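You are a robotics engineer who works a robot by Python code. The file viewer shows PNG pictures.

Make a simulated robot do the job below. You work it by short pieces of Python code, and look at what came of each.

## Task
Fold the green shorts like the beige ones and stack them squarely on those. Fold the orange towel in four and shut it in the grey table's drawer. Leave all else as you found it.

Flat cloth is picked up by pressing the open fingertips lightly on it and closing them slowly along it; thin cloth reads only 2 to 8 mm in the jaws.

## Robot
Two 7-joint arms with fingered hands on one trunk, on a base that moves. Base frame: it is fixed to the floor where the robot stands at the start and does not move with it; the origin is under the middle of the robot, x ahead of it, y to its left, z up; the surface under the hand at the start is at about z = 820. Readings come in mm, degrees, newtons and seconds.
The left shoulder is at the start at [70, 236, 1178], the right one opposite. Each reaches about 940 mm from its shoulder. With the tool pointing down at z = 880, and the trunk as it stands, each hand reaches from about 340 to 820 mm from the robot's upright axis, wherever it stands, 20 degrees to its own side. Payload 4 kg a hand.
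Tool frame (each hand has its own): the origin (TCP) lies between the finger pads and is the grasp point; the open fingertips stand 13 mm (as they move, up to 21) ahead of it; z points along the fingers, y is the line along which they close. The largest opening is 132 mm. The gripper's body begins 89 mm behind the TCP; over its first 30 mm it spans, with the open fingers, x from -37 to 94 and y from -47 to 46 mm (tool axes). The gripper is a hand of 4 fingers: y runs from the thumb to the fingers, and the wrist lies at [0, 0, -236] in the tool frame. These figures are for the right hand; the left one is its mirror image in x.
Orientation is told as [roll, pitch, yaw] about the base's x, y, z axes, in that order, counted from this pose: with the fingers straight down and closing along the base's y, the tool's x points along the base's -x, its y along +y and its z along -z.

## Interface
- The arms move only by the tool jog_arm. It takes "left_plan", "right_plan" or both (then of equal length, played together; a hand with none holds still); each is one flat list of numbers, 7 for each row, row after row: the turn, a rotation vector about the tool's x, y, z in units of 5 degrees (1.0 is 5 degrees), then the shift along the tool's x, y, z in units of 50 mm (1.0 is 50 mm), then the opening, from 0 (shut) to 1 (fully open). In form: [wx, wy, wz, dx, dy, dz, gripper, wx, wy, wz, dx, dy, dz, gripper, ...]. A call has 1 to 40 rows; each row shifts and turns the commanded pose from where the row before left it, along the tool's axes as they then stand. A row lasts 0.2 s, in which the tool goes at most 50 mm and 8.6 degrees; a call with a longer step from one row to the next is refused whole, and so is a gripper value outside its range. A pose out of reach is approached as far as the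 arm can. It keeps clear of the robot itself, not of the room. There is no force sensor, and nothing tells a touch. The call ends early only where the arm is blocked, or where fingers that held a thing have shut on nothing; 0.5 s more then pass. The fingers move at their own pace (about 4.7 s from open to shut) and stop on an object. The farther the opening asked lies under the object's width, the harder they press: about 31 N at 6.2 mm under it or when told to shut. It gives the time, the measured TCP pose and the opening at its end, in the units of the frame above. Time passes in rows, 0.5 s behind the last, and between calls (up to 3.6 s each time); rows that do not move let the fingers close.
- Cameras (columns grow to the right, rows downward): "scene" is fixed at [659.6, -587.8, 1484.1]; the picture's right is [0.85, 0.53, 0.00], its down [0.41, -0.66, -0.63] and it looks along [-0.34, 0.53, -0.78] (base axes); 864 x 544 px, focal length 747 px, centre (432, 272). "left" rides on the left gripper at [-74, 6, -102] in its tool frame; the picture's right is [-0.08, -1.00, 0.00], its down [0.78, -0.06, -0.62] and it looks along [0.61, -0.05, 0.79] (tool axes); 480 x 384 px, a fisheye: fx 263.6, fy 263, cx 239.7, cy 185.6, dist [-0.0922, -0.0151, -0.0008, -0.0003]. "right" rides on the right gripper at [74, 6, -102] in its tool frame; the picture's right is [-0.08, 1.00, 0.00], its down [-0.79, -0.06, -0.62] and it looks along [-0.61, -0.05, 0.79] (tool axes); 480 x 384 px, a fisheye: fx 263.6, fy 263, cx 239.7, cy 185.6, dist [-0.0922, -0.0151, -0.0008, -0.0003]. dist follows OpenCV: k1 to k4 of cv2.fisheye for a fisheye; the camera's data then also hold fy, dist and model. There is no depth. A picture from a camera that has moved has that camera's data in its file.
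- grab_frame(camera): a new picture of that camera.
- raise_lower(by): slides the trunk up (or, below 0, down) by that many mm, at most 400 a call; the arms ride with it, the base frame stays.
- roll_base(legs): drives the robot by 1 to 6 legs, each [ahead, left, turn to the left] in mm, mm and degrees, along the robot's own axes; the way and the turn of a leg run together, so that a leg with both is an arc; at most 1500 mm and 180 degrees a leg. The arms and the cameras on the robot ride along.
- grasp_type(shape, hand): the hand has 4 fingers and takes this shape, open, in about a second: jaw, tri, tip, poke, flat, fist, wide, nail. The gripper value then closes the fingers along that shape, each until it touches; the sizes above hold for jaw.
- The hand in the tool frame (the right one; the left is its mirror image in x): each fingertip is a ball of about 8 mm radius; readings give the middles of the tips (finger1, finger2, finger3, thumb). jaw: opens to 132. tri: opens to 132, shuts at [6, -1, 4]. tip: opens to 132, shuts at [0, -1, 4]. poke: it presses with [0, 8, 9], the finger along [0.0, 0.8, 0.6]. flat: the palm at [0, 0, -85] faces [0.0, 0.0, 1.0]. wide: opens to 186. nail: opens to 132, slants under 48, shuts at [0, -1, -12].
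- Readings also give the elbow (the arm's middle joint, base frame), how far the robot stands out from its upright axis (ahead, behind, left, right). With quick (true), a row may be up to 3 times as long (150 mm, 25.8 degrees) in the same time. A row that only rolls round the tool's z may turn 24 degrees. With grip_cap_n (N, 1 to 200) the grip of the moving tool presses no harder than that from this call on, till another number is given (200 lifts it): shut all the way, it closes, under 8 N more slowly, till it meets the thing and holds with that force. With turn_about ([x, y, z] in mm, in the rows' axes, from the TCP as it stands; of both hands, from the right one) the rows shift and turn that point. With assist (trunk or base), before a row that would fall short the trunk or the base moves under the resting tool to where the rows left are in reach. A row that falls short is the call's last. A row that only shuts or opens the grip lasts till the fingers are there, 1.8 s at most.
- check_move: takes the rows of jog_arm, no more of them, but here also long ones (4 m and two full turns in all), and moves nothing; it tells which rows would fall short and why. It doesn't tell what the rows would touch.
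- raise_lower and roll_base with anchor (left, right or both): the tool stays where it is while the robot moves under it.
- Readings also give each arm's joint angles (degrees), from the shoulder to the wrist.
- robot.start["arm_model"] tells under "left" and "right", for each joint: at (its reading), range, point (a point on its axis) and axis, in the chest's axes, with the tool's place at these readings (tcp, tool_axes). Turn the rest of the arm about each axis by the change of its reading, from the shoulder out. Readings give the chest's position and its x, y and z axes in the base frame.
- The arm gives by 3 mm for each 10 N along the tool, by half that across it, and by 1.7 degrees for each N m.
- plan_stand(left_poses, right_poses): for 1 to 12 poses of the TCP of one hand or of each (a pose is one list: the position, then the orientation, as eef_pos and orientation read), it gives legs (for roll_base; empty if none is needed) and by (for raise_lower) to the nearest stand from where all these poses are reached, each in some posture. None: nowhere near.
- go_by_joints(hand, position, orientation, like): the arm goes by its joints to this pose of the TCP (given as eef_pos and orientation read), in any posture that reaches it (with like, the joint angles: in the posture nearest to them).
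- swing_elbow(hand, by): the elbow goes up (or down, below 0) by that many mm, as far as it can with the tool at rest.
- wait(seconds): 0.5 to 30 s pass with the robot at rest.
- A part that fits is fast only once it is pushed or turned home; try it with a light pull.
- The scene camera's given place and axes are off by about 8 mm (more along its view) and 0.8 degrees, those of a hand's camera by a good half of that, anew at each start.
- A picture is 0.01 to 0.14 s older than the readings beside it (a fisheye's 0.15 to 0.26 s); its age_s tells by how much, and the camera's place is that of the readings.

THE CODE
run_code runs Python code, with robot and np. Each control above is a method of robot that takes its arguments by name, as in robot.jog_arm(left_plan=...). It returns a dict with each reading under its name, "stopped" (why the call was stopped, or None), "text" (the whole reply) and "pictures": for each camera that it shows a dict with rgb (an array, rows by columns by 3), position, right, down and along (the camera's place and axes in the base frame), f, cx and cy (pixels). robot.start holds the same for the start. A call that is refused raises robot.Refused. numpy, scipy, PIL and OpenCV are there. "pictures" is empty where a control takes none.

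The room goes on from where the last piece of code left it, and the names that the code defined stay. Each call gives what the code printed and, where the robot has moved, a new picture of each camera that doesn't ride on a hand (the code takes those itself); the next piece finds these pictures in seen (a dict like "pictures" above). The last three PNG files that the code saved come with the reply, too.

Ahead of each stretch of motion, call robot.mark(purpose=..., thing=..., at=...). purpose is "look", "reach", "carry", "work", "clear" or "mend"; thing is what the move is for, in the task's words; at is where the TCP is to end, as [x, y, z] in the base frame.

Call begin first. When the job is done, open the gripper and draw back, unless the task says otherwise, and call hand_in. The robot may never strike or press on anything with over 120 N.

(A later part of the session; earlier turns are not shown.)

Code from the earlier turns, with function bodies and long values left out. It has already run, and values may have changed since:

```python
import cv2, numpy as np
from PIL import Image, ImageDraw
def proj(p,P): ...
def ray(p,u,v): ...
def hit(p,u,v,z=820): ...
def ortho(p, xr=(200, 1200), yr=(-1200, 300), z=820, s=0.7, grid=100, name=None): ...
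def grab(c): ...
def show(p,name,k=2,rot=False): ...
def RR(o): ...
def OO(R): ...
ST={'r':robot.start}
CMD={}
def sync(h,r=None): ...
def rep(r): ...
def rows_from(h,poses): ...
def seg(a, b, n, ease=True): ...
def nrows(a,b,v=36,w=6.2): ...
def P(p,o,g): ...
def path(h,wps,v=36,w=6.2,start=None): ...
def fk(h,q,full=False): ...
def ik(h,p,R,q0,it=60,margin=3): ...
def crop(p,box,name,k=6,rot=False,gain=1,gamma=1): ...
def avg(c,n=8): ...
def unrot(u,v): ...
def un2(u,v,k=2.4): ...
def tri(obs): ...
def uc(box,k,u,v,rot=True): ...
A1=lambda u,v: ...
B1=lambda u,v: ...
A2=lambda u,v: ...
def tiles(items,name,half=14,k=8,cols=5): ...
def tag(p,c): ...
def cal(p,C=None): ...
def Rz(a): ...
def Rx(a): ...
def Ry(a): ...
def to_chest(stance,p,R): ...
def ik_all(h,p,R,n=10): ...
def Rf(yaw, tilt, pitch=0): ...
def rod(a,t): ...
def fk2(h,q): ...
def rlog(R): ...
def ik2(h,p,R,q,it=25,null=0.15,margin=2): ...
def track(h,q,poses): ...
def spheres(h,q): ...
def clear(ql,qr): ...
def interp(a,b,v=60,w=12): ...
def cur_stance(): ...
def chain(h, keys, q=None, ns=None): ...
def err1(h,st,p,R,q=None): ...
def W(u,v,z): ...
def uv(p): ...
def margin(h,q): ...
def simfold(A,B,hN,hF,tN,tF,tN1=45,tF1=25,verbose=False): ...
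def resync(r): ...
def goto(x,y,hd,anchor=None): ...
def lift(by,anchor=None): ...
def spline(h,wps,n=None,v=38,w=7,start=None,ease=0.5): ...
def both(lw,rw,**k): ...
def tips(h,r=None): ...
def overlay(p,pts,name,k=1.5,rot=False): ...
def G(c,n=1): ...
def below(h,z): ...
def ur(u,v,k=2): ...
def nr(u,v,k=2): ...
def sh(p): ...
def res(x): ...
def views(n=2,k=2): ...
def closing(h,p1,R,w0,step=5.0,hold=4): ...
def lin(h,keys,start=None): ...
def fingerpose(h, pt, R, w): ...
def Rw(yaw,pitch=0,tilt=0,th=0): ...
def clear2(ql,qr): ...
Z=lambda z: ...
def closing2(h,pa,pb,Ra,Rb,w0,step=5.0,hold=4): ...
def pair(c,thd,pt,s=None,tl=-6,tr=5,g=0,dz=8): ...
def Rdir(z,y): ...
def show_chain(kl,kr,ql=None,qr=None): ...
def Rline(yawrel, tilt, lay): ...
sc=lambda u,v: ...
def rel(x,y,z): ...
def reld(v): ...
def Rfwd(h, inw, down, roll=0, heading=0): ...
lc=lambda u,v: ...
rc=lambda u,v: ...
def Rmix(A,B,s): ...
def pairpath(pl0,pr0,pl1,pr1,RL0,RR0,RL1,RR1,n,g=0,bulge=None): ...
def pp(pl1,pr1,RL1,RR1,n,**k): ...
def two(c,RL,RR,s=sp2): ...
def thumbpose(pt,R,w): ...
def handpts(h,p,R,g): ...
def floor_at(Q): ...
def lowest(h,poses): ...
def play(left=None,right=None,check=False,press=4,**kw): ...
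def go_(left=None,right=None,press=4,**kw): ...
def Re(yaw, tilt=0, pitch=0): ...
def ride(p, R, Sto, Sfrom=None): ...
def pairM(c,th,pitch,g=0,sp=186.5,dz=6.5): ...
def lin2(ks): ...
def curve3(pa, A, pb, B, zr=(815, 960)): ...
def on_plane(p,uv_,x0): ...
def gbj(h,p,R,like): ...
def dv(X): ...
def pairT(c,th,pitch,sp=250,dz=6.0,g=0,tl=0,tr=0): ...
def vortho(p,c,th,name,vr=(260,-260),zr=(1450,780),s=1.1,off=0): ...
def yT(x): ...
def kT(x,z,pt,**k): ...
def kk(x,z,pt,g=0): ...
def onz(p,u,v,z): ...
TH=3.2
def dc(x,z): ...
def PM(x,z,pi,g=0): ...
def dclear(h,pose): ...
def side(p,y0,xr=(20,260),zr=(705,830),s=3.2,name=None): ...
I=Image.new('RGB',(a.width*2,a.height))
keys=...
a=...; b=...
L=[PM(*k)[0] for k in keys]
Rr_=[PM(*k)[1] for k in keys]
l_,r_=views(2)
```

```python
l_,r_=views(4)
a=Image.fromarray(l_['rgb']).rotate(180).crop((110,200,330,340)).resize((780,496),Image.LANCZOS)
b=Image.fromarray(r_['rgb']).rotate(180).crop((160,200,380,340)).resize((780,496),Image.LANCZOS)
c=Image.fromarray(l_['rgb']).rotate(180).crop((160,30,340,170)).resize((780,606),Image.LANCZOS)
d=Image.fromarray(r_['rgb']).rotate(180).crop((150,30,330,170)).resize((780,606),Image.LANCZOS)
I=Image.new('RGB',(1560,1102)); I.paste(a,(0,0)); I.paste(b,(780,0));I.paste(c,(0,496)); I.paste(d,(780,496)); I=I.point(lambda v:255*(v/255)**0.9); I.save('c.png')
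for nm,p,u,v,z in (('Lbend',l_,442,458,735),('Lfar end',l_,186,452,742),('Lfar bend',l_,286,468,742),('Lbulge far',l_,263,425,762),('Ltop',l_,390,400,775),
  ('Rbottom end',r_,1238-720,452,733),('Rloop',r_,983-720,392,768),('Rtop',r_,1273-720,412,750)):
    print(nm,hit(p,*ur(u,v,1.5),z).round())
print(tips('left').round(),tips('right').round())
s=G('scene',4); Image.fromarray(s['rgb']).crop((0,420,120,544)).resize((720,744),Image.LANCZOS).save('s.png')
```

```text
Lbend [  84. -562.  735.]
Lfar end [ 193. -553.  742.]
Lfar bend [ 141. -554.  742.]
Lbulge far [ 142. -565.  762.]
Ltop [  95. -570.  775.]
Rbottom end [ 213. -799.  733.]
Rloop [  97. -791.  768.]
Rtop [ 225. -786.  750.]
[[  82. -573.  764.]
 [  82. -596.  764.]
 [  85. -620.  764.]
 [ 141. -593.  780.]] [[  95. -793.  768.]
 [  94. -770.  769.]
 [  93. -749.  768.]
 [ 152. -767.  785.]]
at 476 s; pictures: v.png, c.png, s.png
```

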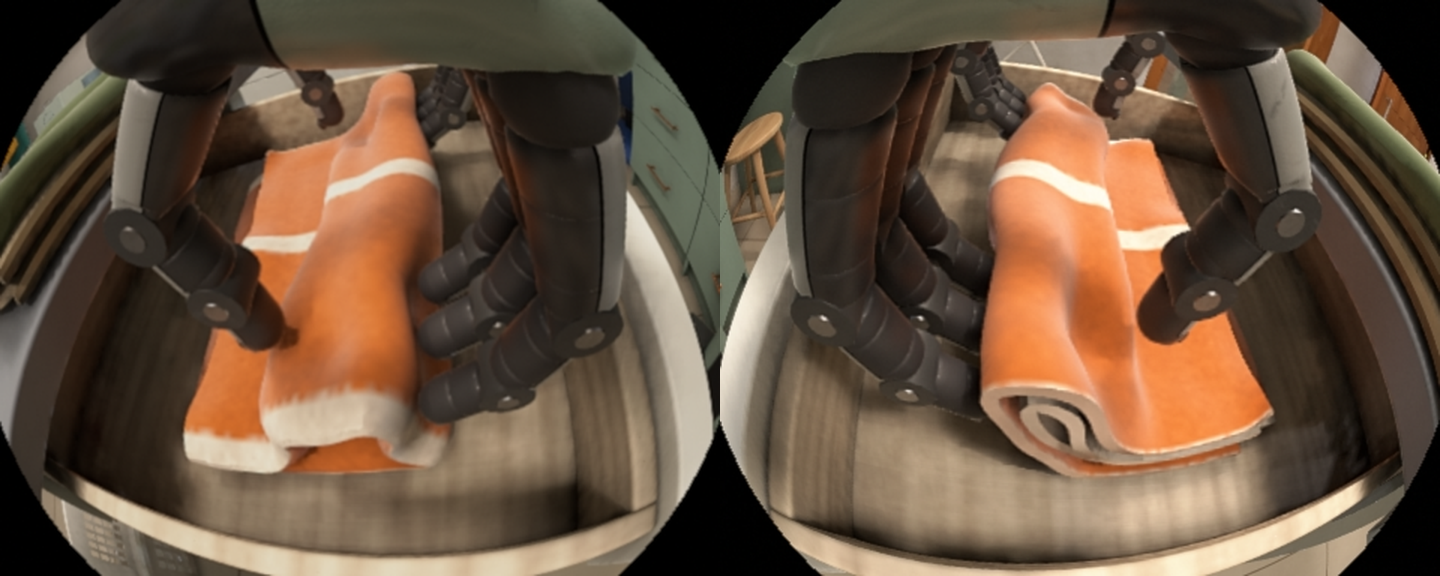

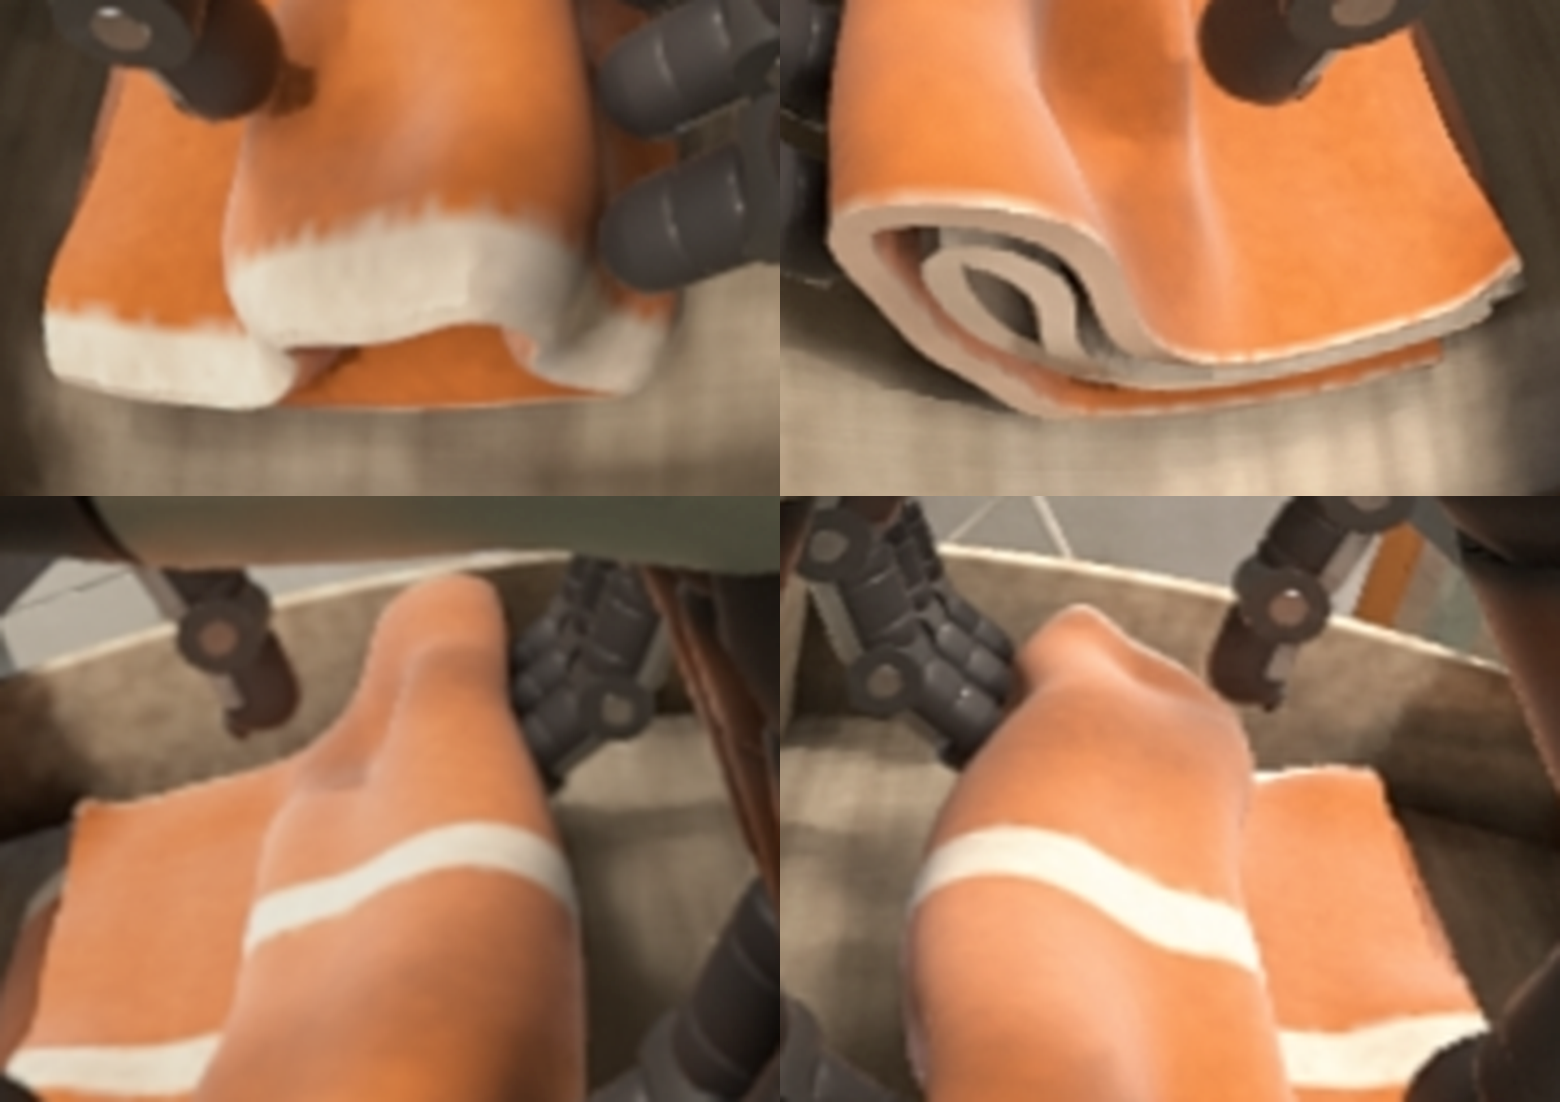

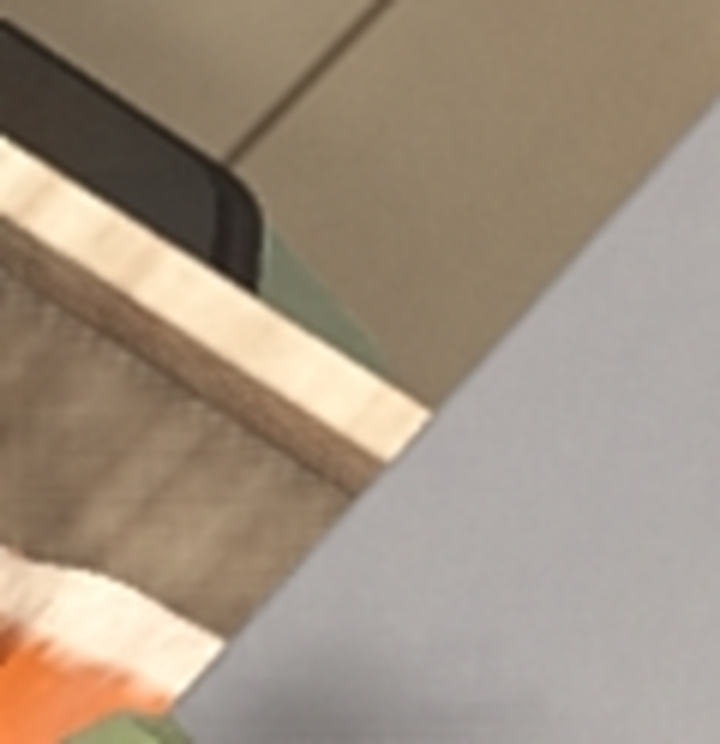

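```python
def PT(xt,zt,ph,w,dzr=0):
    R=Rw(90,ph,0,0); off=R@np.array([0,-(w/2+9),3.]); a,b=PM(xt-off[0],zt-off[2],ph,w/132)
    return a,(b[0]+Z(dzr),b[1],b[2])
keys=[(151,778,-10,48),(156,774,-4,53),(160,770,2,58),(162,766,8,63),(160,764,14,68),(154,764,20,73),(146,764,25,77),(136,765,29,79),(125,765,30,80),(114,765,30,80),(103,765,30,80),(93,767,30,80),(86,774,29,80),(82,788,26,80),(82,808,21,80),(86,832,15,80)]
L=[];Rr_=[]
for i,k in enumerate(keys):
    a,b=PT(*k,dzr=min(3,i*0.6)); L.append(a); Rr_.append(b); da,db=dclear('left',a),dclear('right',b); print(k,a[0].round(),{n:float(min(da[n],db[n])) for n in ('wall','panel','floor','table','stack','sideL','sideR')})
st=cur_stance()
ql,qr=show_chain([(st,p,R) for p,R,g in L[1::2]],[(st,p,R) for p,R,g in Rr_[1::2]])
r=play(left=L,right=Rr_,check=True)
```

```text
(151, 778, -10, 48) [ 113. -595.  775.] {'wall': 15.4, 'panel': 18.7, 'floor': 31.7, 'table': 60.1, 'stack': 66.7, 'sideL': 44.3, 'sideR': 34.7}
(156, 774, -4, 53) [ 116. -595.  775.] {'wall': 19.7, 'panel': 26.3, 'floor': 34.1, 'table': 50.9, 'stack': 57.8, 'sideL': 44.4, 'sideR': 34.9}
(160, 770, 2, 58) [ 117. -595.  774.] {'wall': 22.7, 'panel': 32.1, 'floor': 35.5, 'table': 43.1, 'stack': 50.1, 'sideL': 45.0, 'sideR': 35.7}
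(162, 766, 8, 63) [ 117. -595.  775.] {'wall': 25.3, 'panel': 34.1, 'floor': 31.5, 'table': 37.5, 'stack': 45.0, 'sideL': 45.3, 'sideR': 35.7}
(160, 764, 14, 68) [ 114. -595.  777.] {'wall': 26.3, 'panel': 33.0, 'floor': 29.5, 'table': 36.0, 'stack': 44.2, 'sideL': 45.3, 'sideR': 35.7}
(154, 764, 20, 73) [ 107. -595.  782.] {'wall': 21.4, 'panel': 30.6, 'floor': 29.5, 'table': 38.8, 'stack': 46.0, 'sideL': 46.2, 'sideR': 37.5}
(146, 764, 25, 77) [  99. -596.  787.] {'wall': 18.7, 'panel': 23.4, 'floor': 29.5, 'table': 44.2, 'stack': 46.0, 'sideL': 48.6, 'sideR': 40.9}
(136, 765, 29, 79) [  90. -596.  791.] {'wall': 20.6, 'panel': 17.9, 'floor': 30.5, 'table': 51.9, 'stack': 43.2, 'sideL': 51.7, 'sideR': 44.9}
(125, 765, 30, 80) [  79. -597.  792.] {'wall': 20.8, 'panel': 11.1, 'floor': 30.5, 'table': 62.3, 'stack': 44.9, 'sideL': 52.6, 'sideR': 46.0}
(114, 765, 30, 80) [  68. -597.  792.] {'wall': 20.8, 'panel': 7.8, 'floor': 30.5, 'table': 73.3, 'stack': 49.6, 'sideL': 52.6, 'sideR': 46.0}
(103, 765, 30, 80) [  57. -598.  792.] {'wall': 22.5, 'panel': 7.8, 'floor': 30.5, 'table': 84.3, 'stack': 55.3, 'sideL': 53.4, 'sideR': 47.0}
(93, 767, 30, 80) [  47. -599.  794.] {'wall': 28.8, 'panel': 9.9, 'floor': 32.5, 'table': 94.3, 'stack': 62.7, 'sideL': 56.8, 'sideR': 50.8}
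(86, 774, 29, 80) [  40. -599.  800.] {'wall': 35.3, 'panel': 17.3, 'floor': 39.5, 'table': 102.2, 'stack': 76.0, 'sideL': 62.3, 'sideR': 57.1}
(82, 788, 26, 80) [  34. -599.  812.] {'wall': 31.6, 'panel': 28.5, 'floor': 53.5, 'table': 108.4, 'stack': 99.8, 'sideL': 67.0, 'sideR': 57.7}
(82, 808, 21, 80) [  33. -599.  828.] {'wall': 38.3, 'panel': 40.9, 'floor': 73.5, 'table': 115.2, 'stack': 118.9, 'sideL': 70.8, 'sideR': 62.8}
(86, 832, 15, 80) [  35. -599.  848.] {'wall': 56.9, 'panel': 54.0, 'floor': 97.5, 'table': 124.5, 'stack': 119.5, 'sideL': 81.2, 'sideR': 75.1}
  L [  81.   18. -116.   85.  -59.  -10.  -21.] 0 0  R [  80.   17. -114.   83.  -61.  -10.  -25.] 0 0 (57, (11, 11))
  L [  79.   13. -114.   69.  -66.    6.  -30.] 0 0  R [  79.   11. -112.   67.  -68.    6.  -33.] 0 0 (40, (9, 9))
  L [  79.    5. -117.   52.  -74.   23.  -40.] 0 0  R [  79.    2. -117.   48.  -76.   24.  -44.] 0 0 (8, (9, 9))
  L [  77.   -4. -126.   37.  -80.   40.  -50.] 0 0  R [  77.   -9. -132.   31.  -82.   45.  -55.] 0 0 (-35, (9, 9))
  L [  78.    2. -121.   48.  -79.   34.  -44.] 0 0  R [  78.   -2. -122.   43.  -82.   36.  -49.] 0 0 (-16, (9, 9))
  L [  79.    6. -118.   58.  -78.   30.  -38.] 0 0  R [  79.    3. -118.   55.  -80.   30.  -42.] 0 0 (-1, (9, 9))
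  L [  81.   13. -114.   73.  -75.   22.  -29.] 0 0  R [  82.   10. -114.   71.  -77.   23.  -32.] 0 0 (19, (9, 9))
  L [  86.   20. -111.   92.  -72.   10.  -17.] 0 0  R [  87.   18. -111.   90.  -74.   11.  -20.] 0 0 (40, (9, 9))
left lowest clearance 754.5 at row 5
right lowest clearance 761.9 at row 1
every row is in reach
left fingertips at the last pose, as now bent (base frame): [[2.0, -579.0, 850.0], [4.0, -602.0, 850.0], [5.0, -625.0, 850.0], [63.0, -598.0, 836.0]]
right fingertips at the last pose, as now bent (base frame): [[16.0, -798.0, 858.0], [14.0, -775.0, 858.0], [13.0, -752.0, 857.0], [73.0, -771.0, 844.0]]
at 476 s; pictures: scene
```

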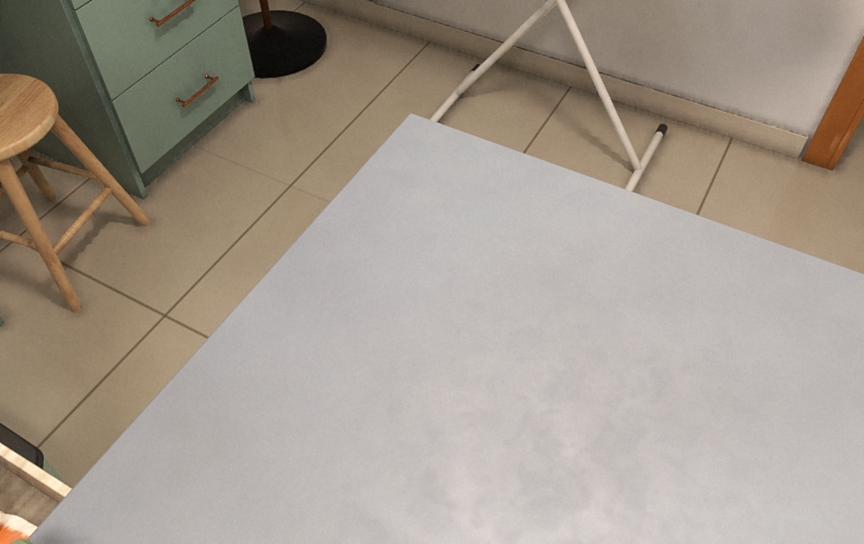

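```python
kR=[(150,778,-10,48),(153,775,-5,53),(154,772,0,58),(153,770,5,62),(149,769,9,65),(142,769,12,66),(133,771,13,66),(124,777,13,66),(116,787,12,66),(110,801,10,66),(106,818,7,66),(104,836,4,66),(104,853,1,66),(104,868,-2,66),(104,880,-4,66),(104,888,-5,66)]
dy=[0,0,-1,-3,-6,-9,-12,-15,-18,-24,-33,-45,-58,-70,-79,-84]
Rr_=[]
for k,d in zip(kR,dy):
    b=PT(*k)[1]; b=(b[0]+np.array([0,d,0]),b[1],b[2]); Rr_.append(b); db=dclear('right',b); print(k,b[0].round(),{n:float(db[n]) for n in ('wall','panel','floor','table','stack','sideR')})
ql,qr=show_chain([(st,p,R) for p,R,g in L],[(st,p,R) for p,R,g in Rr_])
r=play(left=L,right=Rr_,check=True)
```

```text
(150, 778, -10, 48) [ 122. -768.  780.] {'wall': 14.5, 'panel': 17.8, 'floor': 31.7, 'table': 61.1, 'stack': 67.7, 'sideR': 34.7}
(153, 775, -5, 53) [ 122. -768.  780.] {'wall': 16.4, 'panel': 22.8, 'floor': 33.9, 'table': 54.8, 'stack': 61.7, 'sideR': 34.8}
(154, 772, 0, 58) [ 121. -769.  780.] {'wall': 15.9, 'panel': 24.8, 'floor': 37.0, 'table': 50.8, 'stack': 57.8, 'sideR': 34.3}
(153, 770, 5, 62) [ 118. -771.  782.] {'wall': 16.3, 'panel': 24.2, 'floor': 35.5, 'table': 48.8, 'stack': 56.0, 'sideR': 32.7}
(149, 769, 9, 65) [ 113. -774.  784.] {'wall': 15.0, 'panel': 20.3, 'floor': 34.5, 'table': 50.6, 'stack': 57.9, 'sideR': 29.7}
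(142, 769, 12, 66) [ 106. -778.  786.] {'wall': 10.1, 'panel': 16.2, 'floor': 34.5, 'table': 55.6, 'stack': 63.0, 'sideR': 26.7}
(133, 771, 13, 66) [  98. -781.  789.] {'wall': 3.0, 'panel': 10.1, 'floor': 36.5, 'table': 64.0, 'stack': 71.3, 'sideR': 24.0}
(124, 777, 13, 66) [  89. -785.  795.] {'wall': 2.7, 'panel': 3.4, 'floor': 42.5, 'table': 73.2, 'stack': 80.2, 'sideR': 22.6}
(116, 787, 12, 66) [  80. -788.  804.] {'wall': 11.3, 'panel': -0.4, 'floor': 52.5, 'table': 82.7, 'stack': 89.2, 'sideR': 24.1}
(110, 801, 10, 66) [  74. -794.  816.] {'wall': 22.5, 'panel': 9.4, 'floor': 66.5, 'table': 93.2, 'stack': 97.1, 'sideR': 28.3}
(106, 818, 7, 66) [  70. -804.  831.] {'wall': 35.6, 'panel': 22.1, 'floor': 83.5, 'table': 105.5, 'stack': 104.1, 'sideR': 36.9}
(104, 836, 4, 66) [  67. -816.  847.] {'wall': 49.6, 'panel': 35.8, 'floor': 101.5, 'table': 116.0, 'stack': 109.2, 'sideR': 47.8}
(104, 853, 1, 66) [  67. -829.  862.] {'wall': 62.2, 'panel': 48.4, 'floor': 118.5, 'table': 123.5, 'stack': 112.6, 'sideR': 61.0}
(104, 868, -2, 66) [  67. -841.  875.] {'wall': 72.9, 'panel': 59.1, 'floor': 130.5, 'table': 131.9, 'stack': 117.2, 'sideR': 72.9}
(104, 880, -4, 66) [  67. -850.  885.] {'wall': 81.9, 'panel': 68.2, 'floor': 139.6, 'table': 138.7, 'stack': 121.8, 'sideR': 81.9}
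(104, 888, -5, 66) [  67. -855.  893.] {'wall': 88.4, 'panel': 74.8, 'floor': 146.2, 'table': 142.4, 'stack': 124.0, 'sideR': 88.5}
  L [  81.   20. -117.   91.  -57.  -18.  -19.] 0 0  R [  80.   19. -114.   90.  -59.  -18.  -22.] 0 0 (57, (11, 11))
  L [  80.   19. -114.   85.  -61.  -11.  -22.] 0 0  R [  79.   18. -112.   85.  -62.  -12.  -25.] 0 0 (57, (11, 11))
  L [  79.   16. -113.   77.  -64.   -3.  -26.] 0 0  R [  79.   16. -111.   80.  -64.   -6.  -28.] 0 0 (56, (9, 9))
  L [  79.   13. -112.   69.  -67.    5.  -31.] 0 0  R [  79.   14. -110.   74.  -67.    0.  -30.] 0 0 (50, (9, 9))
  L [  78.    9. -113.   61.  -71.   13.  -36.] 0 0  R [  79.   13. -111.   71.  -69.    5.  -33.] 0 0 (44, (9, 9))
  L [  78.    5. -116.   52.  -75.   22.  -41.] 0 0  R [  79.   12. -111.   69.  -71.    8.  -34.] 0 0 (38, (9, 9))
  L [  78.    0. -120.   44.  -78.   31.  -46.] 1 1  R [  79.   13. -111.   71.  -71.    9.  -33.] 0 0 (37, (9, 9))
  L [  78.   -3. -127.   38.  -80.   40.  -49.] 1 1  R [  80.   15. -111.   75.  -71.    8.  -31.] 0 0 (38, (9, 9))
  L [  78.   -2. -126.   43.  -79.   39.  -46.] 0 0  R [  81.   17. -111.   80.  -71.    7.  -28.] 0 0 (49, (9, 9))
  L [  79.    1. -123.   49.  -77.   36.  -42.] 0 0  R [  83.   20. -111.   86.  -70.    4.  -25.] 0 0 (65, (9, 9))
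  L [  80.    4. -122.   55.  -76.   34.  -39.] 0 0  R [  85.   24. -111.   93.  -70.    1.  -22.] 0 0 (80, (9, 11))
  L [  80.    6. -121.   59.  -75.   32.  -36.] 0 0  R [  87.   27. -111.   99.  -70.   -2.  -20.] 0 0 (97, (9, 11))
  L [  81.    8. -120.   65.  -74.   30.  -33.] 0 0  R [  89.   30. -111.  105.  -69.   -5.  -18.] 0 0 (113, (9, 11))
  L [  83.   12. -118.   74.  -72.   25.  -27.] 0 0  R [  91.   33. -112.  109.  -69.   -8.  -17.] 0 0 (128, (9, 11))
  L [  86.   16. -116.   83.  -70.   19.  -22.] 0 0  R [  92.   36. -112.  112.  -69.   -9.  -16.] 0 0 (138, (9, 11))
  L [  88.   19. -114.   92.  -69.   12.  -16.] 0 0  R [  94.   37. -112.  114.  -69.  -10.  -16.] 0 0 (143, (9, 11))
left lowest clearance 754.5 at row 5
right lowest clearance 761.9 at row 1
every row is in reach
left fingertips at the last pose, as now bent (base frame): [[2.0, -579.0, 850.0], [4.0, -602.0, 850.0], [5.0, -625.0, 850.0], [63.0, -598.0, 836.0]]
right fingertips at the last pose, as now bent (base frame): [[39.0, -880.0, 885.0], [37.0, -858.0, 885.0], [36.0, -835.0, 884.0], [98.0, -854.0, 891.0]]
at 476 s; pictures: scene
```

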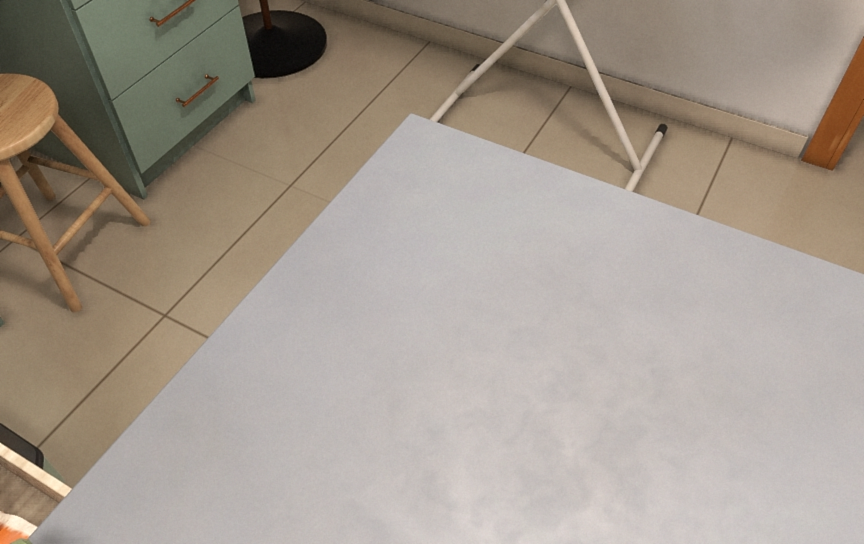

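```python
kR=[(150,778,-10,48),(153,775,-5,53),(154,772,0,58),(153,770,5,62),(149,769,9,65),(143,770,13,66),(136,774,15,66),(129,783,15,66),(122,795,13,66),(116,809,10,66),(111,824,7,66),(107,840,4,66),(105,855,1,66),(104,869,-2,66),(104,880,-4,66),(104,888,-5,66)]
Rr_=[];mn=[]
for k,d in zip(kR,dy):
    b=PT(*k)[1]; b=(b[0]+np.array([0,d,0]),b[1],b[2]); Rr_.append(b); mn.append(float(min(dclear('right',b).values())))
print(mn)
robot.mark(purpose='work',thing='orange towel',at=[float(v) for v in L[11][0]])
if min(mn)>6:
    r=go_(left=L,right=Rr_)
    l_,r_=views(3)
```

```text
[14.5, 16.4, 15.9, 16.3, 15.0, 12.3, 9.2, 11.5, 10.9, 17.7, 28.1, 39.8, 50.4, 60.1, 68.2, 74.8]
left lowest clearance 754.5 at row 5
right lowest clearance 761.9 at row 1
every row is in reach
left fingertips at the last pose, as now bent (base frame): [[2.0, -579.0, 850.0], [4.0, -602.0, 850.0], [5.0, -625.0, 850.0], [63.0, -598.0, 836.0]]
right fingertips at the last pose, as now bent (base frame): [[39.0, -880.0, 885.0], [37.0, -858.0, 885.0], [36.0, -835.0, 884.0], [98.0, -854.0, 891.0]]
t 480.3 stopped: None
  left [34.8, -600.1, 847.3] [15.1, -0.2, 93.2] w 78.5 elb [-9.0, -368.2, 1274.1] q [88.8, 19.4, -114.2, 93.0, -69.6, 11.9, -15.5] | cmd err [ 0.2 -0.8 -0.3]
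  right [67.7, -856.5, 891.9] [-4.9, -0.1, 93.4] w 65.3 elb [-28.9, -1116.0, 1298.0] q [93.1, 37.4, -110.8, 114.6, -70.3, -10.4, -15.9] | cmd err [ 1.  -1.8 -0.6]
  base [-404.9, -705.3, 1.7] chest [-400.7, -704.9, 1293.2]
at 480 s; pictures: scene, v.png
```

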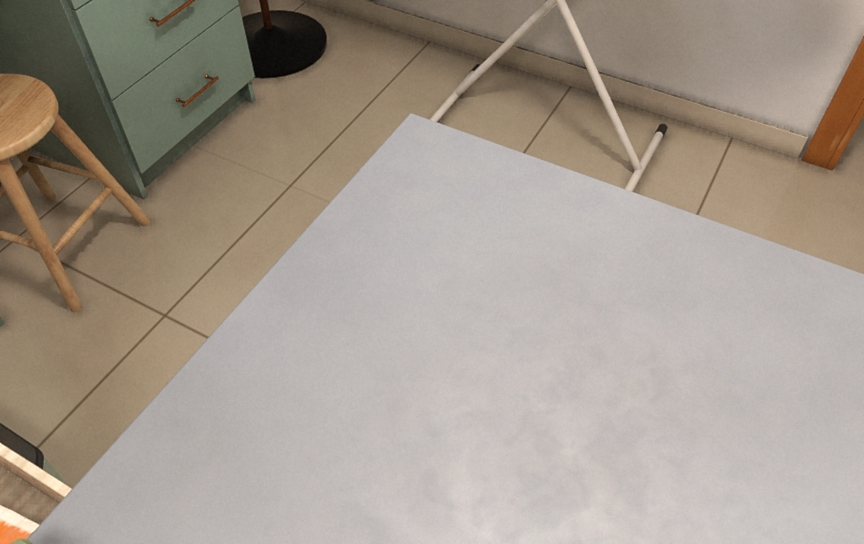

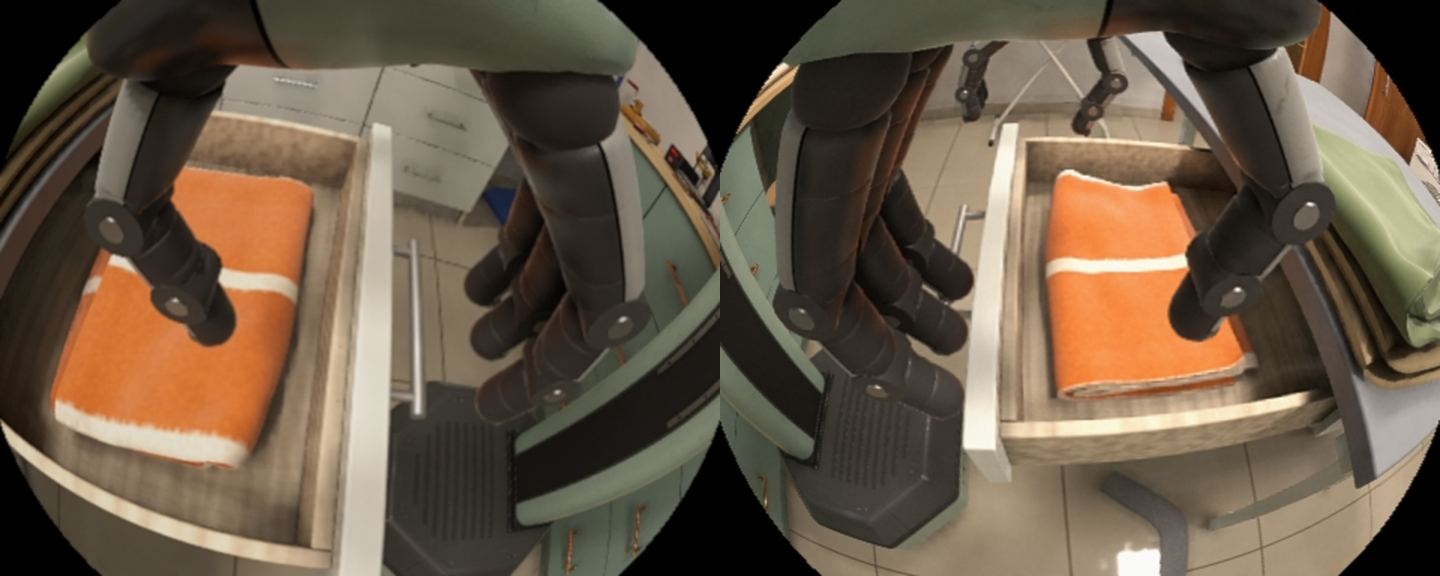

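```python
l_,r_=views(4)
a=ortho(l_,(-60,280),(-900,-470),z=745,s=1.8,grid=50)
b=ortho(r_,(-60,280),(-900,-470),z=750,s=1.8,grid=50)
I=Image.new('RGB',(a.width*2,a.height)); I.paste(a,(0,0)); I.paste(b,(a.width,0)); I.save('o.png')
a=Image.fromarray(l_['rgb']).rotate(180).crop((20,200,240,340)).resize((780,496),Image.LANCZOS)
b=Image.fromarray(r_['rgb']).rotate(180).crop((200,100,400,290)).resize((780,741),Image.LANCZOS)
I=Image.new('RGB',(1560,741)); I.paste(a,(0,0)); I.paste(b,(780,0)); I.save('c.png')
```

```text
at 480 s; pictures: v.png, o.png, c.png
```

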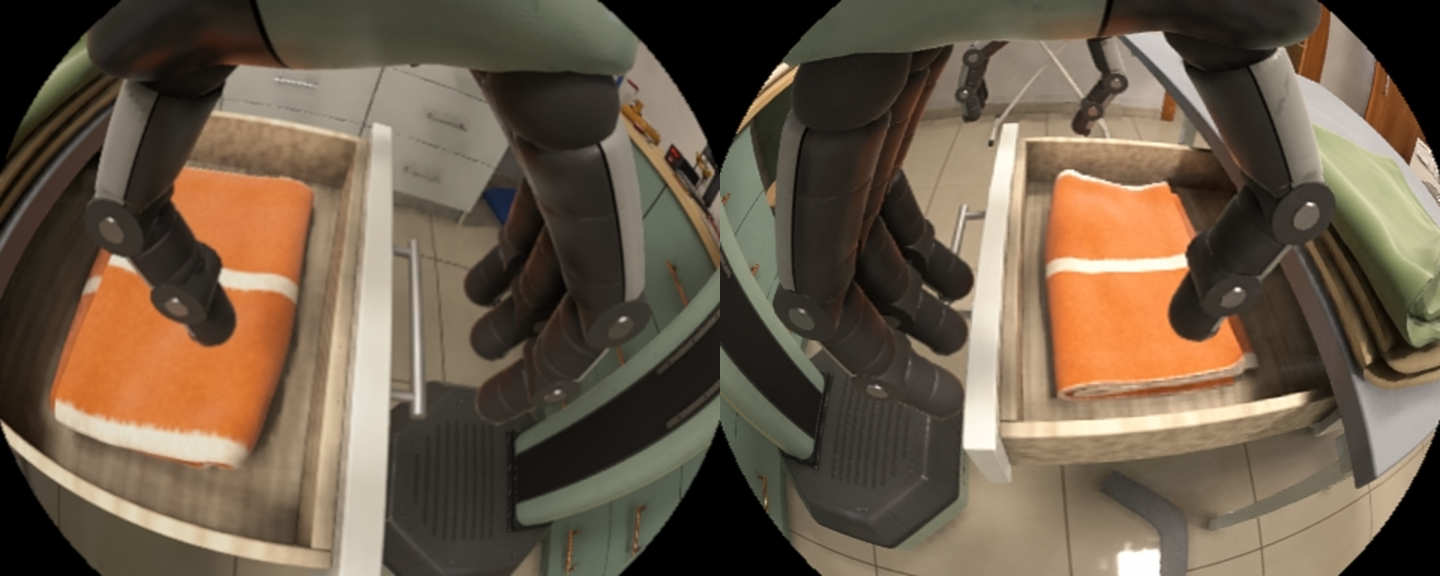

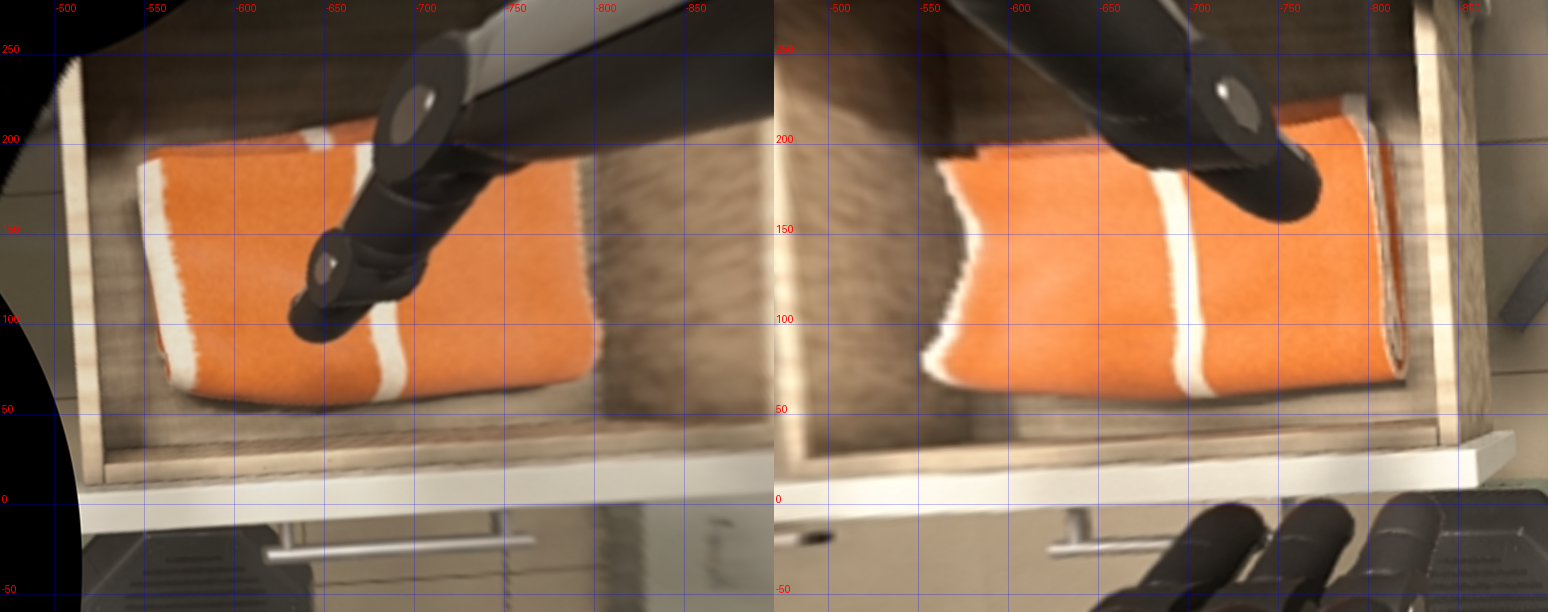

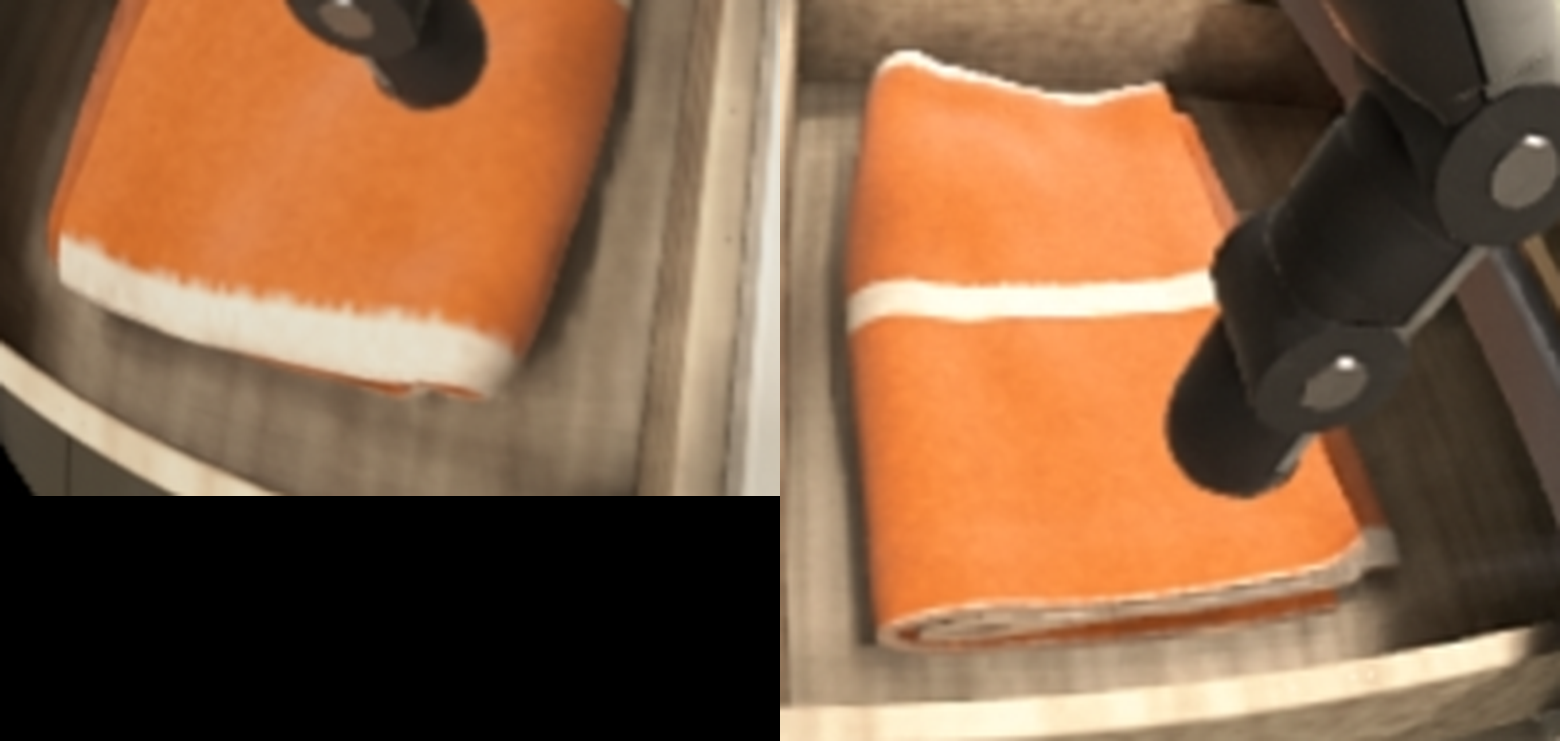

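```python
print(tri([(l_,ur(418,416,1.5)),(r_,ur(963-720,206,1.5))]))
for z in (745,750,755): print(z,hit(l_,*ur(418,416,1.5),z).round(),hit(l_,*ur(414,240,1.5),z).round())
print('panel top corners',tri([(l_,ur(391,126,1.5)),(r_,ur(968-720,448,1.5))]),tri([(l_,ur(373,124,1.5)),(r_,ur(998-720,450,1.5))]))
print('towel corner',tri([(l_,ur(232,452,1.5)),(r_,ur(1068-720,172,1.5))]))
print(robot.start['arm_model']['left']['range'])
ax=Rz(TH)@[1,0,0]
def pushpose(s,pi,y0=-668,zb=749):
    # s: travel of the bar; the back of the thumb's last link meets it
    R=Rw(90,pi,0,TH); bar=np.array([-21.,y0,zb])+ax*s
    mid=R@np.array([0,-19,-5.]); return P(bar-mid-ax*15,R,0)
ks=[(-22,-22),(0,-24),(60,-30),(120,-36),(180,-41),(243,-43)]
st=cur_stance()
pre=[P([-20,-630,850],Rw(90,0,0,TH),0),P([-62,-660,800],Rw(90,-15,0,TH),0)]
kl=[(st,p,R) for p,R,g in pre+[pushpose(*k) for k in ks]]
print([k[1].round() for k in kl])
show_chain(kl,[(st,CMD['right'][0],CMD['right'][1])]*len(kl))
```

```text
(array([ -28.9, -617.9,  744.7]), [0.1, 0.1])
745 [ -29. -618.  745.] [ -20. -766.  745.]
750 [ -27. -616.  750.] [ -18. -761.  750.]
755 [ -25. -613.  755.] [ -17. -755.  755.]
panel top corners (array([  19.4, -870.7,  788.4]), [0.5, 0.5]) (array([  35.9, -869.6,  785.6]), [0.1, 0.1])
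towel corner (array([  73.5, -569.9,  757.4]), [3.5, 3.5])
[[-66.0, 170.0], [-23.0, 147.0], [-147.0, 147.0], [2.0, 144.0], [-84.0, 84.0], [-115.0, 115.0], [-172.0, 172.0]]
[array([ -20., -630.,  850.]), array([ -62., -660.,  800.]), array([ -74., -671.,  737.]), array([ -51., -670.,  737.]), array([  10., -666.,  735.]), array([  71., -663.,  734.]), array([ 133., -659.,  733.]), array([ 196., -656.,  732.])]
  L [  89.   19. -114.  115.  -68.  -11.    5.] 0 0  R [  93.   37. -111.  114.  -70.  -10.  -16.] 0 0 (114, (9, 11))
  L [  81.    6. -122.  119.  -71.  -37.   25.] 1 1  R [  93.   37. -112.  114.  -69.  -10.  -16.] 0 0 (107, (9, 11))
  L [  71.   -0. -128.  110.  -71.  -50.   27.] 0 0  R [  93.   37. -112.  114.  -69.  -10.  -16.] 0 0 (130, (9, 13))
  L [  71.    2. -127.  108.  -70.  -52.   23.] 0 0  R [  94.   37. -112.  114.  -69.  -10.  -16.] 0 0 (121, (9, 13))
  L [  70.    5. -125.  102.  -63.  -56.   11.] 0 0  R [  94.   37. -112.  114.  -69.  -10.  -16.] 0 0 (104, (9, 14))
  L [  70.    8. -124.   96.  -53.  -59.   -3.] 0 0  R [  94.   37. -112.  114.  -69.  -10.  -16.] 0 0 (100, (9, 14))
  L [  70.    9. -125.   89.  -40.  -59.  -16.] 0 0  R [  94.   37. -113.  114.  -69.  -10.  -16.] 0 0 (104, (9, 14))
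  L [  70.    9. -124.   79.  -31.  -53.  -28.] 0 0  R [  94.   37. -113.  114.  -69.  -10.  -16.] 0 0 (92, (11, 16))
at 480 s; pictures: none, as the robot has not moved
```

```python
def pushpose(s,pi,y0=-668,zb=746):
    R=Rw(90,pi,0,TH); bar=np.array([-25.,y0,zb])+ax*s
    mid=R@np.array([0,-19,-5.]); return P(bar-mid-ax*15,R,0)
tgt=pushpose(-16,-34)
L=spline('left',[P([-25,-628,846],Rw(90,-2,0,TH),0),P([-70,-660,800],Rw(90,-20,0,TH),0),P(tgt[0]+[-6,0,18],Rw(90,-31,0,TH),0),tgt],n=14)
print(len(L))
w=78.5
for i,(p,R,g) in enumerate(L):
    w=max(0,78.5-5.6*max(0,i-0.5)); Q,rr=handpts('left',p,R,w/132)
    q=(Q-[-25,-668,746])@Rz(TH)
    print(p.round(),round(w),'bar',(np.hypot(q[:,0],q[:,2])-rr-5).min().round(),'panel',dclear('left',(p,R,w/132))['panel'])
robot.mark(purpose='reach',thing="grey table's drawer",at=[float(v) for v in tgt[0]])
r=play(left=L,check=True)
```

```text
14
[  26. -603.  848.] 78 bar 95.0 panel 51.8
[  16. -607.  847.] 76 bar 92.0 panel 45.1
[   4. -613.  847.] 70 bar 89.0 panel 38.9
[  -9. -619.  847.] 64 bar 87.0 panel 36.5
[ -22. -626.  846.] 59 bar 87.0 panel 38.3
[ -35. -634.  843.] 53 bar 86.0 panel 38.5
[ -49. -643.  834.] 48 bar 76.0 panel 37.2
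[ -61. -651.  820.] 42 bar 64.0 panel 38.8
[ -69. -658.  805.] 36 bar 52.0 panel 42.9
[ -72. -664.  789.] 31 bar 40.0 panel 45.0
[ -74. -668.  772.] 25 bar 29.0 panel 46.3
[ -75. -670.  756.] 20 bar 21.0 panel 50.5
[ -73. -670.  742.] 14 bar 19.0 panel 52.2
[ -69. -670.  731.] 8 bar 15.0 panel 50.2
left lowest clearance 714.6 at row 14
every row is in reach
left fingertips at the last pose, as now bent (base frame): [[-108.0, -650.0, 700.0], [-106.0, -673.0, 700.0], [-104.0, -696.0, 700.0], [-27.0, -669.0, 755.0]]
at 480 s; pictures: scene
```

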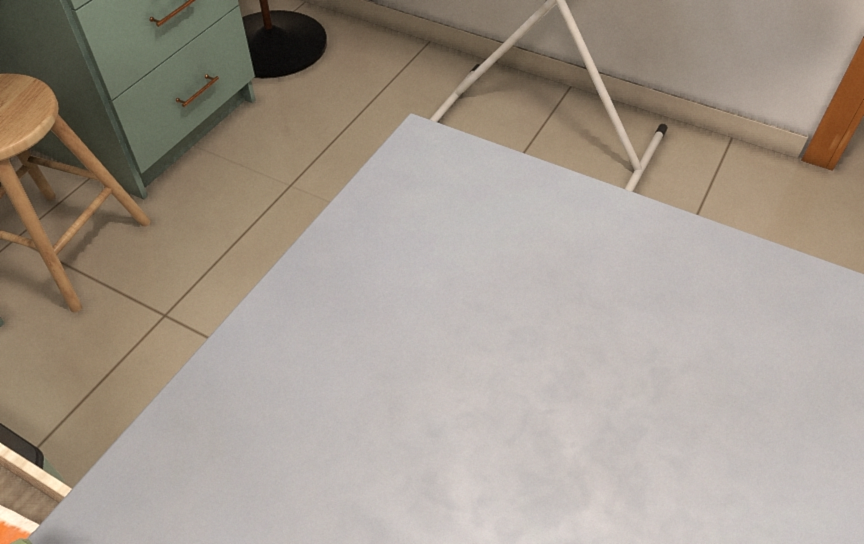

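```python
r=play(left=L)
print(ST['r']['left_fingertips'])
l_,r_=views(3)
```

```text
t 483.6 stopped: None
  left [-68.7, -671.6, 730.9] [-34.0, -0.2, 92.9] w 0.0 elb [-39.2, -557.0, 1150.1] q [68.5, -13.2, -138.9, 105.6, -82.8, -58.2, 50.8] | cmd err [ 0.2 -1.1 -0.3]
  right [67.3, -856.6, 891.9] [-4.8, -0.1, 93.4] w 65.3 elb [-28.9, -1116.0, 1298.0] q [93.1, 37.3, -110.8, 114.4, -70.2, -10.3, -16.0] | cmd err [ 0.6 -1.9 -0.6]
  base [-404.9, -705.3, 1.7] chest [-401.6, -705.5, 1293.3]
[[-23.4, 4.9, 5.4], [-0.3, 7.3, 4.4], [22.8, 4.5, 5.1], [0.1, -9.1, 4.5]]
at 484 s; pictures: scene, v.png
```

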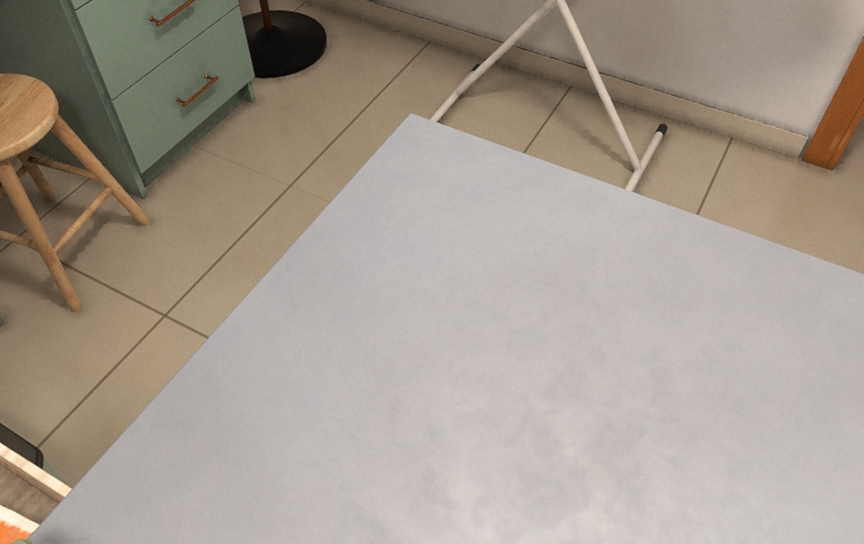

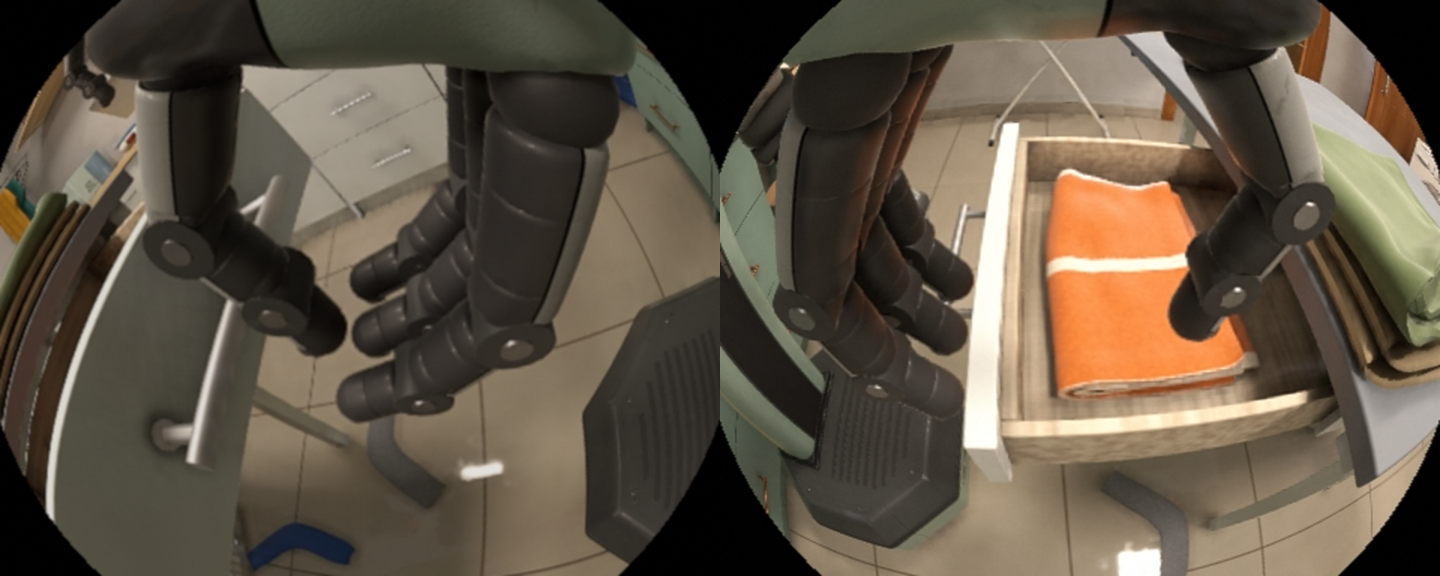

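```python
for z in (740,745,750,755): print(z,hit(l_,*ur(201,463,1.5),z).round(),hit(l_,*ur(277,178,1.5),z).round())
print(l_['position'])
L=spline('left',[pushpose(0,-35),pushpose(80,-38),pushpose(160,-41),pushpose(236,-42)],n=17,ease=0.85)
print([float(p[0].round()) for p,R,g in L])
print({k:float(v) for k,v in dclear('left',pushpose(252,-42)).items() if k in('table','stack')})
st=cur_stance()
show_chain([(st,p,R) for p,R,g in L[2::3]],[(st,CMD['right'][0],CMD['right'][1])]*len(L[2::3]))
r=play(left=L,check=True,press=200)
```

```text
740 [ -18. -622.  740.] [  -4. -787.  740.]
745 [ -26. -620.  745.] [ -13. -774.  745.]
750 [ -34. -619.  750.] [ -23. -762.  750.]
755 [ -43. -618.  755.] [ -32. -749.  755.]
[-137.77859892 -605.0475067   811.93615291]
[-65.0, -57.0, -46.0, -32.0, -15.0, 4.0, 25.0, 47.0, 69.0, 91.0, 112.0, 131.0, 148.0, 162.0, 173.0, 181.0, 185.0]
{'table': 17.2, 'stack': 35.2}
  L [  69.   -9. -137.  104.  -79.  -60.   43.] 0 0  R [  93.   37. -111.  114.  -70.  -10.  -16.] 0 0 (145, (9, 14))
  L [  71.   -4. -135.  101.  -68.  -61.   27.] 1 1  R [  93.   37. -112.  114.  -69.  -10.  -16.] 0 0 (115, (9, 14))
  L [  73.    2. -132.   95.  -53.  -60.    7.] 1 0  R [  93.   37. -112.  114.  -69.  -10.  -16.] 0 0 (98, (9, 14))
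  L [  73.    5. -131.   88.  -41.  -57.   -9.] 0 0  R [  94.   37. -112.  114.  -69.  -10.  -16.] 0 0 (97, (9, 14))
  L [  73.    6. -130.   82.  -36.  -52.  -17.] 0 0  R [  94.   37. -112.  114.  -69.  -10.  -16.] 0 0 (96, (11, 16))
left lowest clearance 709.4 at row 17
every row is in reach
left fingertips at the last pose, as now bent (base frame): [[183.0, -634.0, 723.0], [182.0, -657.0, 721.0], [186.0, -680.0, 723.0], [193.0, -656.0, 733.0]]
at 484 s; pictures: scene
```

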